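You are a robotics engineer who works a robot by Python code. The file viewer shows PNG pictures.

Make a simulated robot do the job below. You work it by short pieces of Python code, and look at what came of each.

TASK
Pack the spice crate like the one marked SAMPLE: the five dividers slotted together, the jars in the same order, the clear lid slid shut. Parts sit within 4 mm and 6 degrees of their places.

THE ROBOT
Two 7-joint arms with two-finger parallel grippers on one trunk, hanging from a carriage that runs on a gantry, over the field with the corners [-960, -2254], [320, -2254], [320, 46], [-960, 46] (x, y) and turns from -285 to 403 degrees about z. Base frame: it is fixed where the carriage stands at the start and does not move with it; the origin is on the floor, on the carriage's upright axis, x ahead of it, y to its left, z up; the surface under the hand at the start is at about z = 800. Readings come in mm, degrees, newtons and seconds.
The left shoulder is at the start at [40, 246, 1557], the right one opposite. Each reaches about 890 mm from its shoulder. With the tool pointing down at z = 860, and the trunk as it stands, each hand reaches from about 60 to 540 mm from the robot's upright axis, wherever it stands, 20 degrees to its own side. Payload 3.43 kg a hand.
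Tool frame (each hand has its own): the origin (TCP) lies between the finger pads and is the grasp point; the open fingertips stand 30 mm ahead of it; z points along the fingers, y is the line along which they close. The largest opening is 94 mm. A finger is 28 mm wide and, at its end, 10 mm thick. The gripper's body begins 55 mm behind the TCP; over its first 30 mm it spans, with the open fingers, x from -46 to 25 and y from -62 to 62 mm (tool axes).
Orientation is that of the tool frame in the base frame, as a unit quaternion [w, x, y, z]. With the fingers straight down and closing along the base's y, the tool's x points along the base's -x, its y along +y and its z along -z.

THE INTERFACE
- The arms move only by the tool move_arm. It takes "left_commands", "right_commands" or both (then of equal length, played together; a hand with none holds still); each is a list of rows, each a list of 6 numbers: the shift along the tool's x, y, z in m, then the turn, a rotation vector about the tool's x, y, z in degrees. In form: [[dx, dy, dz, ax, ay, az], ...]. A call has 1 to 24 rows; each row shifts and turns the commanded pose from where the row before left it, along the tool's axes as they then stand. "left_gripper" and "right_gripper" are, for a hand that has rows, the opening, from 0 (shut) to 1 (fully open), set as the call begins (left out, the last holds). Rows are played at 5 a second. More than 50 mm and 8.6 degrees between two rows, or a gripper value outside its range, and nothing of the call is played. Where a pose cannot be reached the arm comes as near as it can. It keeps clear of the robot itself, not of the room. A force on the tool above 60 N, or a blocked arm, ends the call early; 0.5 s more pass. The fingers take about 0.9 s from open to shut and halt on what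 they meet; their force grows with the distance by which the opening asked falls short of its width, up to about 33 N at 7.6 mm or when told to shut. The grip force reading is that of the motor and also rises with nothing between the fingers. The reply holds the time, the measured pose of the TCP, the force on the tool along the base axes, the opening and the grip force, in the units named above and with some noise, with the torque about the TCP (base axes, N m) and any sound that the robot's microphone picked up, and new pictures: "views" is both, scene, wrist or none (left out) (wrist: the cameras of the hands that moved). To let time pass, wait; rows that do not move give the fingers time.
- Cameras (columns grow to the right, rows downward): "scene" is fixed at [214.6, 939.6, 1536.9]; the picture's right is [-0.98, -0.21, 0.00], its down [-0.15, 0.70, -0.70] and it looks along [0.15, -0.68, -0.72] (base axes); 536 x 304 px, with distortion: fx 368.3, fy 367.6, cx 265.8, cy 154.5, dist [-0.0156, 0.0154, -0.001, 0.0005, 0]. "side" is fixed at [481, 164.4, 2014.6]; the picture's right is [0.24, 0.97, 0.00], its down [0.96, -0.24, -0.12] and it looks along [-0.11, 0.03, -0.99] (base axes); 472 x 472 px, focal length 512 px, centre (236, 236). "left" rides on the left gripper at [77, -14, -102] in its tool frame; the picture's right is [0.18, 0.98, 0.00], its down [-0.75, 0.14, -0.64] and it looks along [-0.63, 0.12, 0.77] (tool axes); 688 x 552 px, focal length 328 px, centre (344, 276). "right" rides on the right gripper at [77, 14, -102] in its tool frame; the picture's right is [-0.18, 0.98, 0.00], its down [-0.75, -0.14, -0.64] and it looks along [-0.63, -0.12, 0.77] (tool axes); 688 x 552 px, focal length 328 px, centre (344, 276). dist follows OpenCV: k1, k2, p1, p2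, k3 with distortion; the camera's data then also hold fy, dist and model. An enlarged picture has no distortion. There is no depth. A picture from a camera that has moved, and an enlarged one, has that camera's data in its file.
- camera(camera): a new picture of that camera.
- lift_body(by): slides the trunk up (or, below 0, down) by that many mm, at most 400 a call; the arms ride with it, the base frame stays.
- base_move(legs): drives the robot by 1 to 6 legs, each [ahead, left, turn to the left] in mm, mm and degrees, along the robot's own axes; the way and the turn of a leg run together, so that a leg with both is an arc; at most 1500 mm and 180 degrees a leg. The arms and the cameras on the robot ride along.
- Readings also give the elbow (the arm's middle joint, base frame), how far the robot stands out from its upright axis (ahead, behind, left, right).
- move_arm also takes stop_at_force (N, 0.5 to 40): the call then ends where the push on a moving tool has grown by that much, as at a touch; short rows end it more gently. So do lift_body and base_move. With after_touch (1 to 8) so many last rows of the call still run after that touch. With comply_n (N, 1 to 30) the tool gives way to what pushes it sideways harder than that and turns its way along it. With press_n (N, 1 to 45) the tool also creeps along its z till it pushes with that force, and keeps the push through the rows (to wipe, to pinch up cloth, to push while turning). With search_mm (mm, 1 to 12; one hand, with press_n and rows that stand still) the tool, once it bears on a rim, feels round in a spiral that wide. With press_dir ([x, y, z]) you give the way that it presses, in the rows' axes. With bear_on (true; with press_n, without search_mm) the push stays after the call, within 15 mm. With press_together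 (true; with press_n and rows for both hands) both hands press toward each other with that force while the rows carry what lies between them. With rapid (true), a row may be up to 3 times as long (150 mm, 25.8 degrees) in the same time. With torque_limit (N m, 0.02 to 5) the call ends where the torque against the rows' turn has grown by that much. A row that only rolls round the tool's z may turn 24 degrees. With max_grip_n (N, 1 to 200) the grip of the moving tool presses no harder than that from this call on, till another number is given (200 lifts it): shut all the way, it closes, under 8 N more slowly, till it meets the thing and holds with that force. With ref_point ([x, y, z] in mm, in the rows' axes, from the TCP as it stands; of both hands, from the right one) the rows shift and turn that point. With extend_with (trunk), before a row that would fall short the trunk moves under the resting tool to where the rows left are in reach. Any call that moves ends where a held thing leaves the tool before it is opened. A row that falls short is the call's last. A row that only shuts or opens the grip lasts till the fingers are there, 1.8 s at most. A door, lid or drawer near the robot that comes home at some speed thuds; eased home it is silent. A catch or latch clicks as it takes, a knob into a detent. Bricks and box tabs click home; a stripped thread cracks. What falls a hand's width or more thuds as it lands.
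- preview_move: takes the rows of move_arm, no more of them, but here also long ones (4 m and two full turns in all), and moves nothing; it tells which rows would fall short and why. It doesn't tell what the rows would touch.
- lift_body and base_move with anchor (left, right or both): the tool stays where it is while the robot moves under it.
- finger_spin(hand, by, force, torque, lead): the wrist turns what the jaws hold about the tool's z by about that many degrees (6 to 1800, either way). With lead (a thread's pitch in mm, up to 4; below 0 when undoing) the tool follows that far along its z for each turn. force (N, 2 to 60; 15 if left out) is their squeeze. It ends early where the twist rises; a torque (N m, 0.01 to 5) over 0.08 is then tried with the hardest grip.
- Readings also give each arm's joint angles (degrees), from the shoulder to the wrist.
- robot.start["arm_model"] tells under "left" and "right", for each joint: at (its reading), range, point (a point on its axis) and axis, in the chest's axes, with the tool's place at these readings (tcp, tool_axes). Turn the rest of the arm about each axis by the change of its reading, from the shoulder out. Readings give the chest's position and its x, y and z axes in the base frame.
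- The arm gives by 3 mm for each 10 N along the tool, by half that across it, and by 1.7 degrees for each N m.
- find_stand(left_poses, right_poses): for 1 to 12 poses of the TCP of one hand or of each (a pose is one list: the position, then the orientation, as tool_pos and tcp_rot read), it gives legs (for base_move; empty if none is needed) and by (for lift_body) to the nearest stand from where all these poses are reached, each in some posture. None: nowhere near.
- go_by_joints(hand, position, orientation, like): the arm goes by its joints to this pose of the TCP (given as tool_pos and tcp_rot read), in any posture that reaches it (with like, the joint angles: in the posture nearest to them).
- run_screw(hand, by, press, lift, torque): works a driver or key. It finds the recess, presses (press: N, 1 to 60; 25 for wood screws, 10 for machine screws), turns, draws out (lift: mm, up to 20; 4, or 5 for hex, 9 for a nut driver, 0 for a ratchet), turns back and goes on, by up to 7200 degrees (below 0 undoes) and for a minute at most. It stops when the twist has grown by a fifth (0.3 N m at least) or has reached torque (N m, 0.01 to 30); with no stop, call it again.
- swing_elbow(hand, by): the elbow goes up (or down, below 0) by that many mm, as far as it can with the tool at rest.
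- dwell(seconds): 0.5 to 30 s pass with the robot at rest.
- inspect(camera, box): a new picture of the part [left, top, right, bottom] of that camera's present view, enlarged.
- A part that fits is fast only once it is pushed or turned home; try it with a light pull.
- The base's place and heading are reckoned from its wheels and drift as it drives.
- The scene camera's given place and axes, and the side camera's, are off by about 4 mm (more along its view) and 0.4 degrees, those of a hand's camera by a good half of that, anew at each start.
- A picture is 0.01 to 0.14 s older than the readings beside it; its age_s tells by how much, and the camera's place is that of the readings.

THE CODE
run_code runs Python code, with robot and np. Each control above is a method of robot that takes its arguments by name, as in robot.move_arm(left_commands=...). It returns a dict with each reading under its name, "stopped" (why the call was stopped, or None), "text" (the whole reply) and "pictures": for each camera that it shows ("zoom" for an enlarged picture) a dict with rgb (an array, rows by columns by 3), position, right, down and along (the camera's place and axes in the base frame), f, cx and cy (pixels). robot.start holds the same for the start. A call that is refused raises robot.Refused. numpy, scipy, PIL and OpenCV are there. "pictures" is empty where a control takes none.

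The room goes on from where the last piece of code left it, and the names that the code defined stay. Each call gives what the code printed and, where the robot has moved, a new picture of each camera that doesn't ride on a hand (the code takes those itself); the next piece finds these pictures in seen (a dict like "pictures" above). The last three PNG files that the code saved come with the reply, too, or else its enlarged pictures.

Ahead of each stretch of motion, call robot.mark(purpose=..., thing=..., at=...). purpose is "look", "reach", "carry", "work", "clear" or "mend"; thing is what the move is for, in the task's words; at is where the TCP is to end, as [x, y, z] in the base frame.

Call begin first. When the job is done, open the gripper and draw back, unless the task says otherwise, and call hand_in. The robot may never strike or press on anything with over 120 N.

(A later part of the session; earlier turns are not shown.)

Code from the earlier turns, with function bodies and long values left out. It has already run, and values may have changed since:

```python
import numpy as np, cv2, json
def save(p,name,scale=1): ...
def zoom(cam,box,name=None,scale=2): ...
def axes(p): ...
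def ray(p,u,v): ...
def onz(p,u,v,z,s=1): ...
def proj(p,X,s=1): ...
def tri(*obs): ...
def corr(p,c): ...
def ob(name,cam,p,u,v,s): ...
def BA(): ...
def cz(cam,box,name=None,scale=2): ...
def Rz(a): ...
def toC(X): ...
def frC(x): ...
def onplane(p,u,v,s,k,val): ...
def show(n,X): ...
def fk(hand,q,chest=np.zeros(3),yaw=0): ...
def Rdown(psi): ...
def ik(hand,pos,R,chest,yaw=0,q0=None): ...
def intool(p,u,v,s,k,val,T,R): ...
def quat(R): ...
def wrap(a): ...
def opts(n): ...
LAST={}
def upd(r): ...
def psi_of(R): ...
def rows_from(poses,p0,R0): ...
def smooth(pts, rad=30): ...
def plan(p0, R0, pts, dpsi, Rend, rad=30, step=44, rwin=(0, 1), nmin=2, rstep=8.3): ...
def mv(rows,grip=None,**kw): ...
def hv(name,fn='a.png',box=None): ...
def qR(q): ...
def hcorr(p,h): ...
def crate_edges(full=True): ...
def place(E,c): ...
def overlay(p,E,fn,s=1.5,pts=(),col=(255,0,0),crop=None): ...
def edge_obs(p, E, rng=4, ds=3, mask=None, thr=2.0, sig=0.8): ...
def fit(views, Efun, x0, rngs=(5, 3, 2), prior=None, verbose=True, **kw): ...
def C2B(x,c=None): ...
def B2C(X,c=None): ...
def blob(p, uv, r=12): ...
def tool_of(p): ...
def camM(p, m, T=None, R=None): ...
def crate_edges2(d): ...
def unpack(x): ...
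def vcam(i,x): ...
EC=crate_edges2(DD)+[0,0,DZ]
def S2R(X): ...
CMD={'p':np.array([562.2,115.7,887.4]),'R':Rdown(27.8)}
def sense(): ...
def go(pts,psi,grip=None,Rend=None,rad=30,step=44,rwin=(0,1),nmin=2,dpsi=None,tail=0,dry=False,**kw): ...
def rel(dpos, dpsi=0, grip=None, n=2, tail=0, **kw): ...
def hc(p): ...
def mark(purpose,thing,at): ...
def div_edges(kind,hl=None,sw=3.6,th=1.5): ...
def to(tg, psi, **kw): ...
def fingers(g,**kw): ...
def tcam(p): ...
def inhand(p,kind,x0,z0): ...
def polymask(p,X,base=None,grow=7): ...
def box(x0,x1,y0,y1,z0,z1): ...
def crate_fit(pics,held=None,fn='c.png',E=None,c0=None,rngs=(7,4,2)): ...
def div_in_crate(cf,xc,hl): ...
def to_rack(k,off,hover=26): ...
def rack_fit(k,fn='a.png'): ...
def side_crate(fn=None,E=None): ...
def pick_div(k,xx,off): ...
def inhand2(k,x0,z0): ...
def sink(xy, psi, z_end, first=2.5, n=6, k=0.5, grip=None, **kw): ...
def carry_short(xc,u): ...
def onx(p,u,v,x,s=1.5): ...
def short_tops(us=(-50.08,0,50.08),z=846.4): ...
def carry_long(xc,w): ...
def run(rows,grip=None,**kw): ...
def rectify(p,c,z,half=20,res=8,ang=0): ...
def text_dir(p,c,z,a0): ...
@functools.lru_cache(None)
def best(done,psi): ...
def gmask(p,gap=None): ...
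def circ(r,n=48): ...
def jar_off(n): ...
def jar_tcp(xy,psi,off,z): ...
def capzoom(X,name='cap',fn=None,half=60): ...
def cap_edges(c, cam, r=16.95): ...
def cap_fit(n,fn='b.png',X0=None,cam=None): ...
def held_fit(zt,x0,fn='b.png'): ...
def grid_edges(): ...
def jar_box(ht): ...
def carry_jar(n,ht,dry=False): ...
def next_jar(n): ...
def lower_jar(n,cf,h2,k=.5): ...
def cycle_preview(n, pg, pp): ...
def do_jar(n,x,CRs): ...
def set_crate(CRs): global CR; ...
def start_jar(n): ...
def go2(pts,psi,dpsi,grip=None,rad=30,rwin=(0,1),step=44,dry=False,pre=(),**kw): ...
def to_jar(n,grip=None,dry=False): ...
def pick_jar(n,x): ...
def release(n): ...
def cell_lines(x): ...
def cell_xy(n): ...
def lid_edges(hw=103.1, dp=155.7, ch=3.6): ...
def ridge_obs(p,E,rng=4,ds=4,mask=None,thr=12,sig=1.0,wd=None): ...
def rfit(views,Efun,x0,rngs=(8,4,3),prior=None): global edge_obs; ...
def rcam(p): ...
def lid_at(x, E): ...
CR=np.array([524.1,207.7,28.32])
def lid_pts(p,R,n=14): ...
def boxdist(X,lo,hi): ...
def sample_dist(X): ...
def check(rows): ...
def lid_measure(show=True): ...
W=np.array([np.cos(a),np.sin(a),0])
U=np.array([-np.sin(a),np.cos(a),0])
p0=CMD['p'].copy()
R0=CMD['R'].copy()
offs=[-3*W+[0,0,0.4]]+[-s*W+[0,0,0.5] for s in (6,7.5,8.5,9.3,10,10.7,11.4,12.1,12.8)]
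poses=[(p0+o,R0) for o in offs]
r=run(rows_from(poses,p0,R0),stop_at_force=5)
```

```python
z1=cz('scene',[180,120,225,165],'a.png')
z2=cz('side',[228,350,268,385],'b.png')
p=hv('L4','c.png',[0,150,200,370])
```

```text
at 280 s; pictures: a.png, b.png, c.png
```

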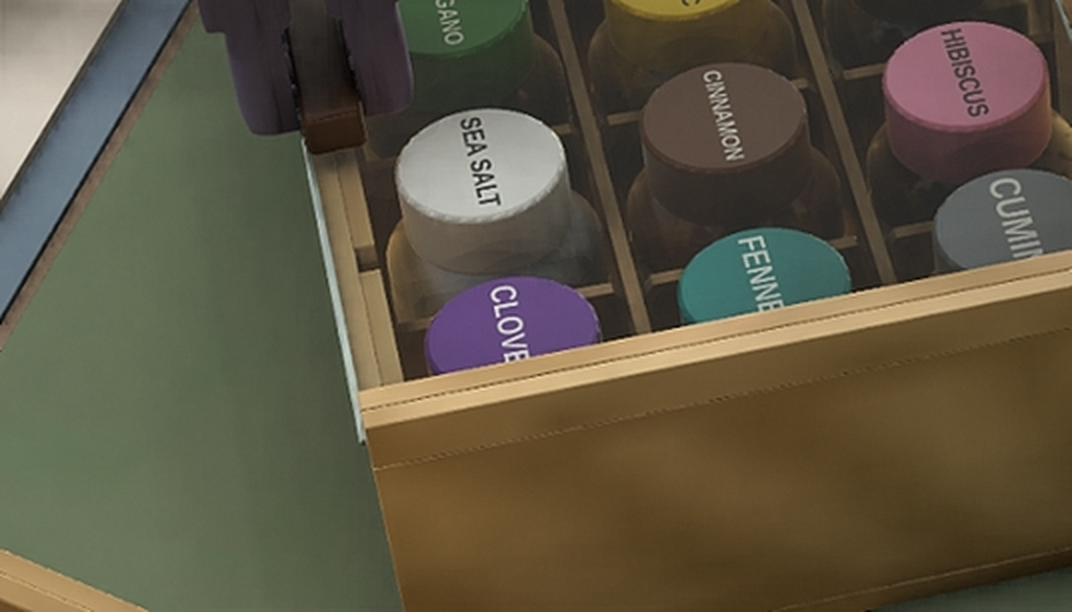

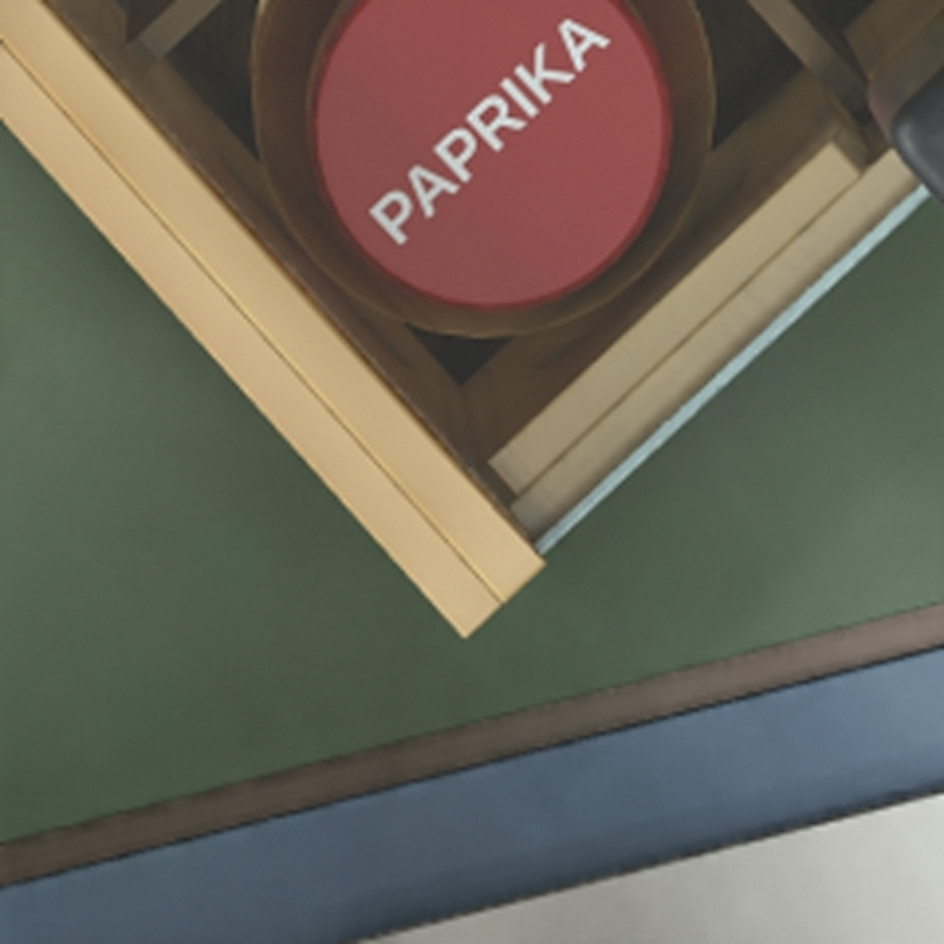

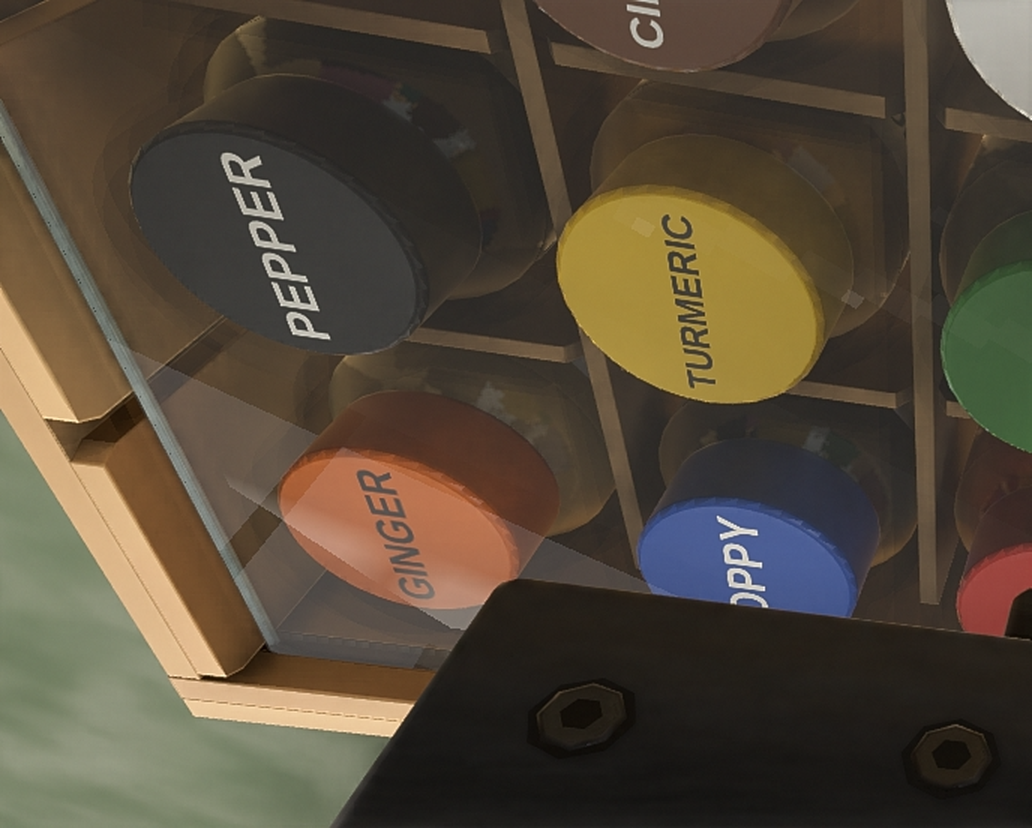

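```python
end=np.array([470,365,1015.])
mark('clear','clear lid',end)
p0=CMD['p'].copy();R0=CMD['R'].copy();psi=psi_of(R0)
pre=[(p0+[0,0,0.4],R0),(p0+[0,0,0.8],R0),(p0+[0,0,1.0],R0),(p0+[0,0,1.2],R0),(p0+[0,0,8],R0)]
rows=rows_from(pre,p0,R0)+plan(pre[-1][0],R0,[p0+[0,0,62],end],0,Rdown(psi),30,44,(0.4,1),2)
print(len(rows),robot.preview_move(left_commands=rows)['text'])
r=run(rows,45)
```

```text
11 every row is in reach
11 rows; t 283.4 pos [468.0, 365.1, 1012.4] psi -61.85 F [0.3, 0.2, 0.1] T [0.02, 0.0, 0.03] gap 45.1 0.2 q [11.7, 77.9, -49.3, 115.7, -60.0, -26.2, 53.0] chest 1500.9 stopped None
   est [ 468.2  365.3 1012.6] minus cmd [-1.8  0.3 -2.4] [-0.22 -0.05 -0.07]
at 283 s; pictures: scene, side
```

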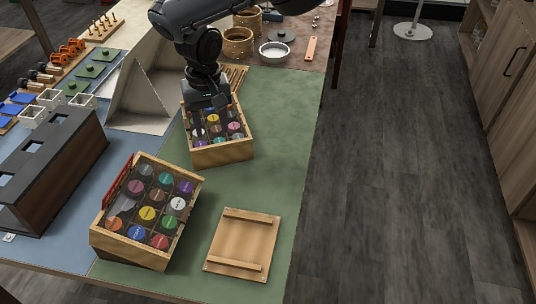

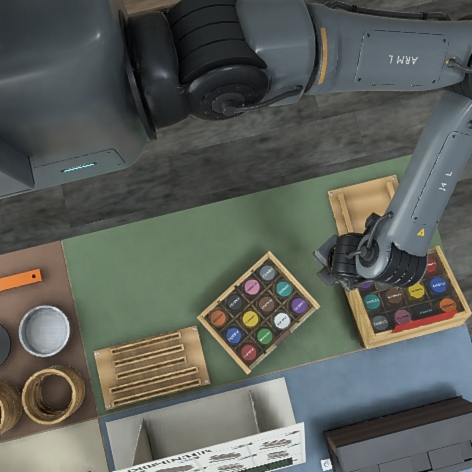

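```python
z1=cz('side',[190,243,328,381],'a.png')
z2=cz('scene',[80,140,220,275],'b.png')
p=hv('L5','c.png')
cs=fit([(rcam(z1),None,1)],lambda x:place(EC,np.r_[x,-0.4]),np.r_[CR],rngs=(4,2))
print(cs)
```

```text
fit [524.25 207.58  28.27] n [476] med 0.18
[524.25 207.58  28.27]
at 283 s; pictures: a.png, b.png, c.png
```

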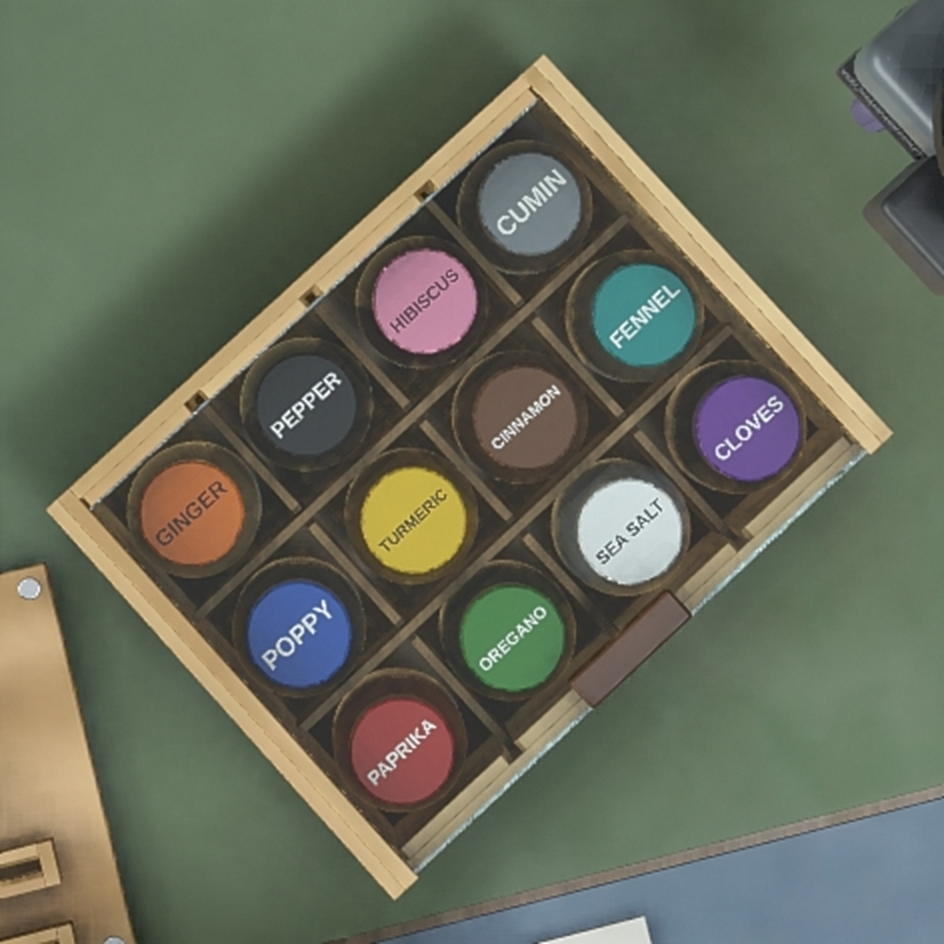

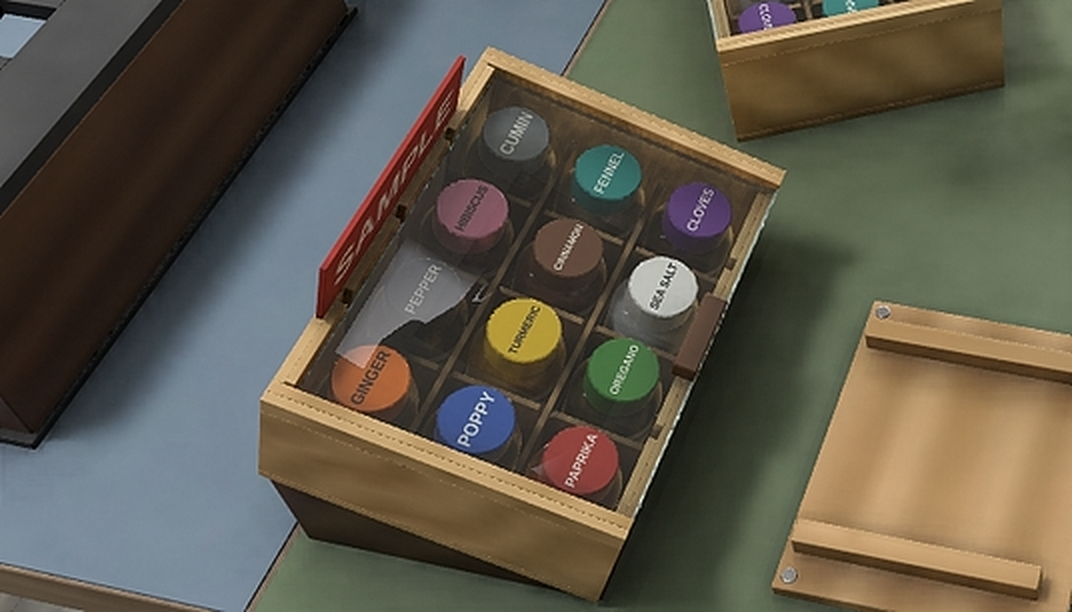

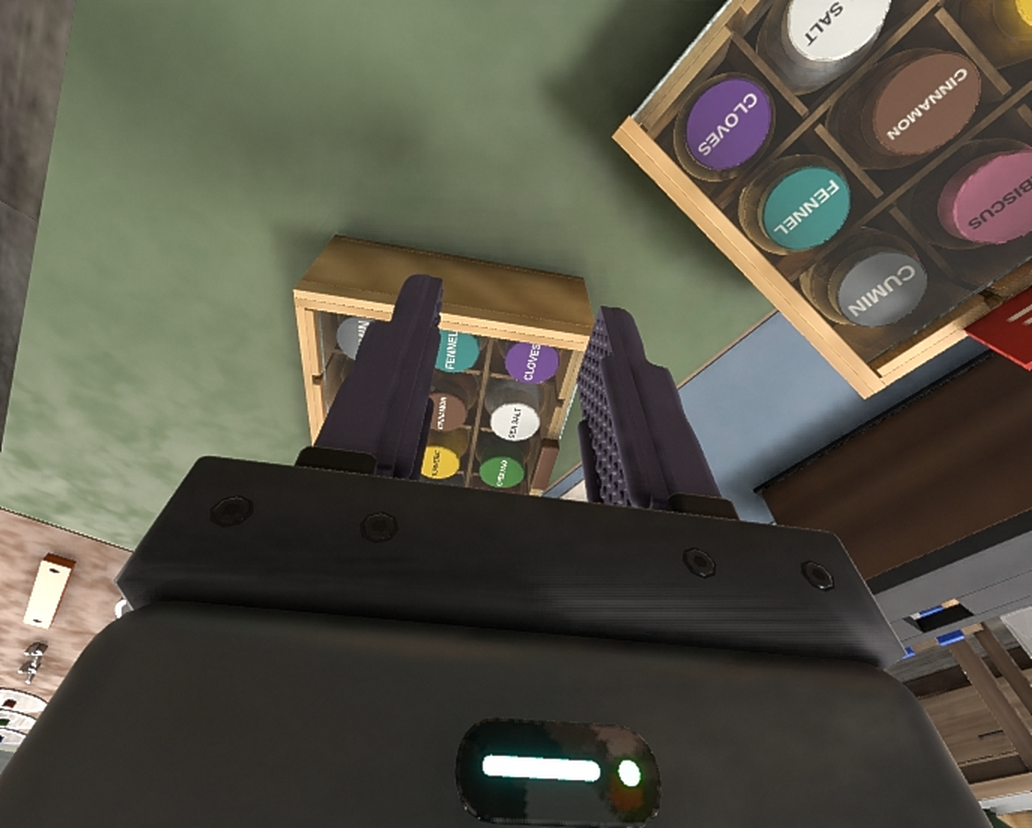

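```python
z2=cz('side',[228,350,268,385],'a.png')
z3=cz('side',[290,285,330,320],'b.png')
z4=cz('side',[192,295,232,330],'c.png')
```

```text
at 283 s; pictures: a.png, b.png, c.png
```

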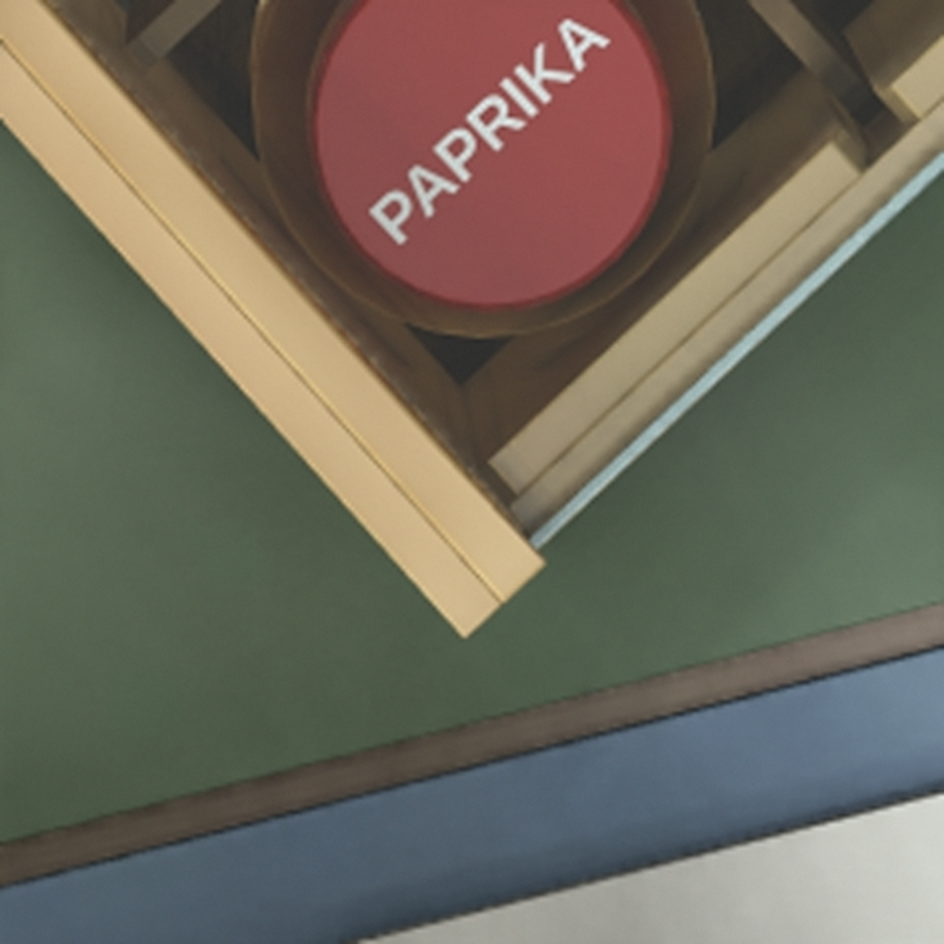

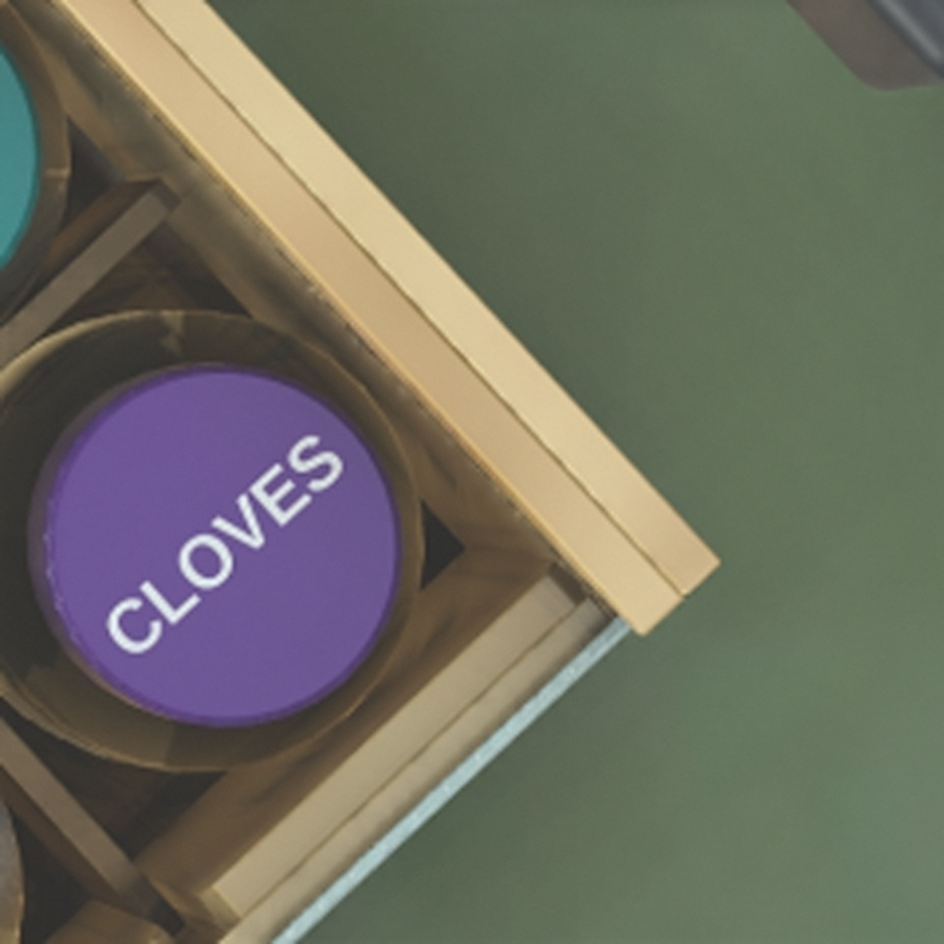

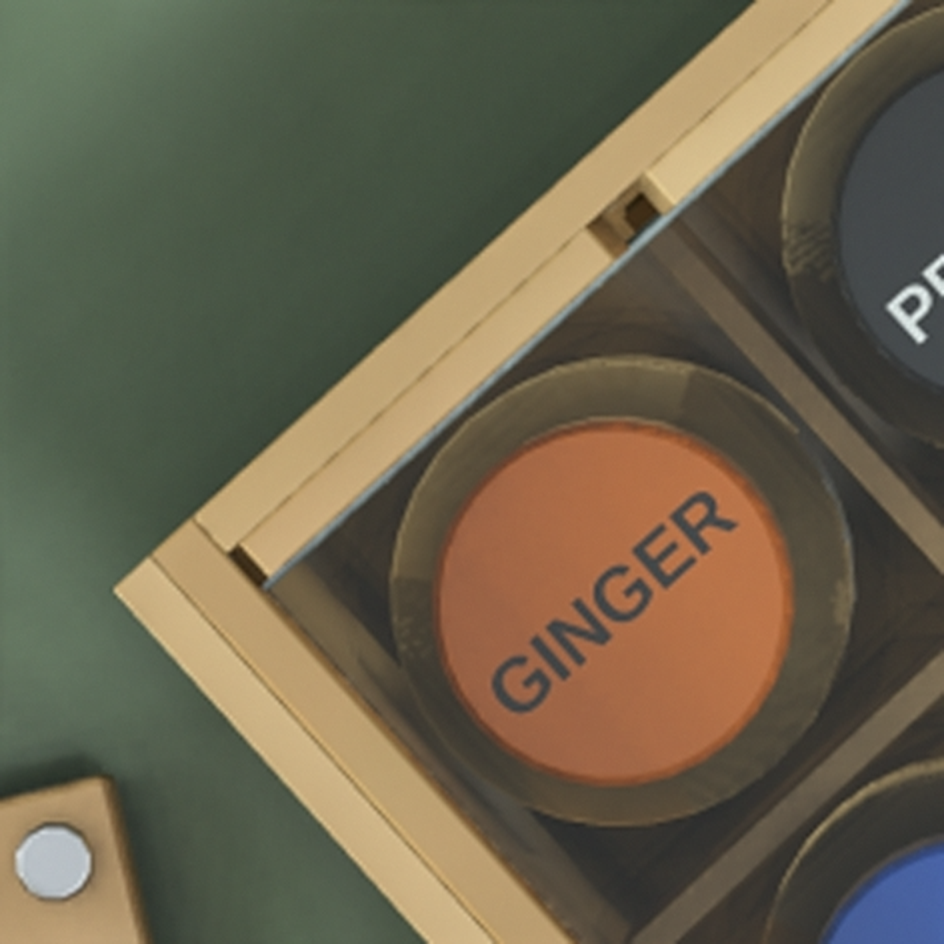

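Request:
hand_in()

```text
Handed in.
```

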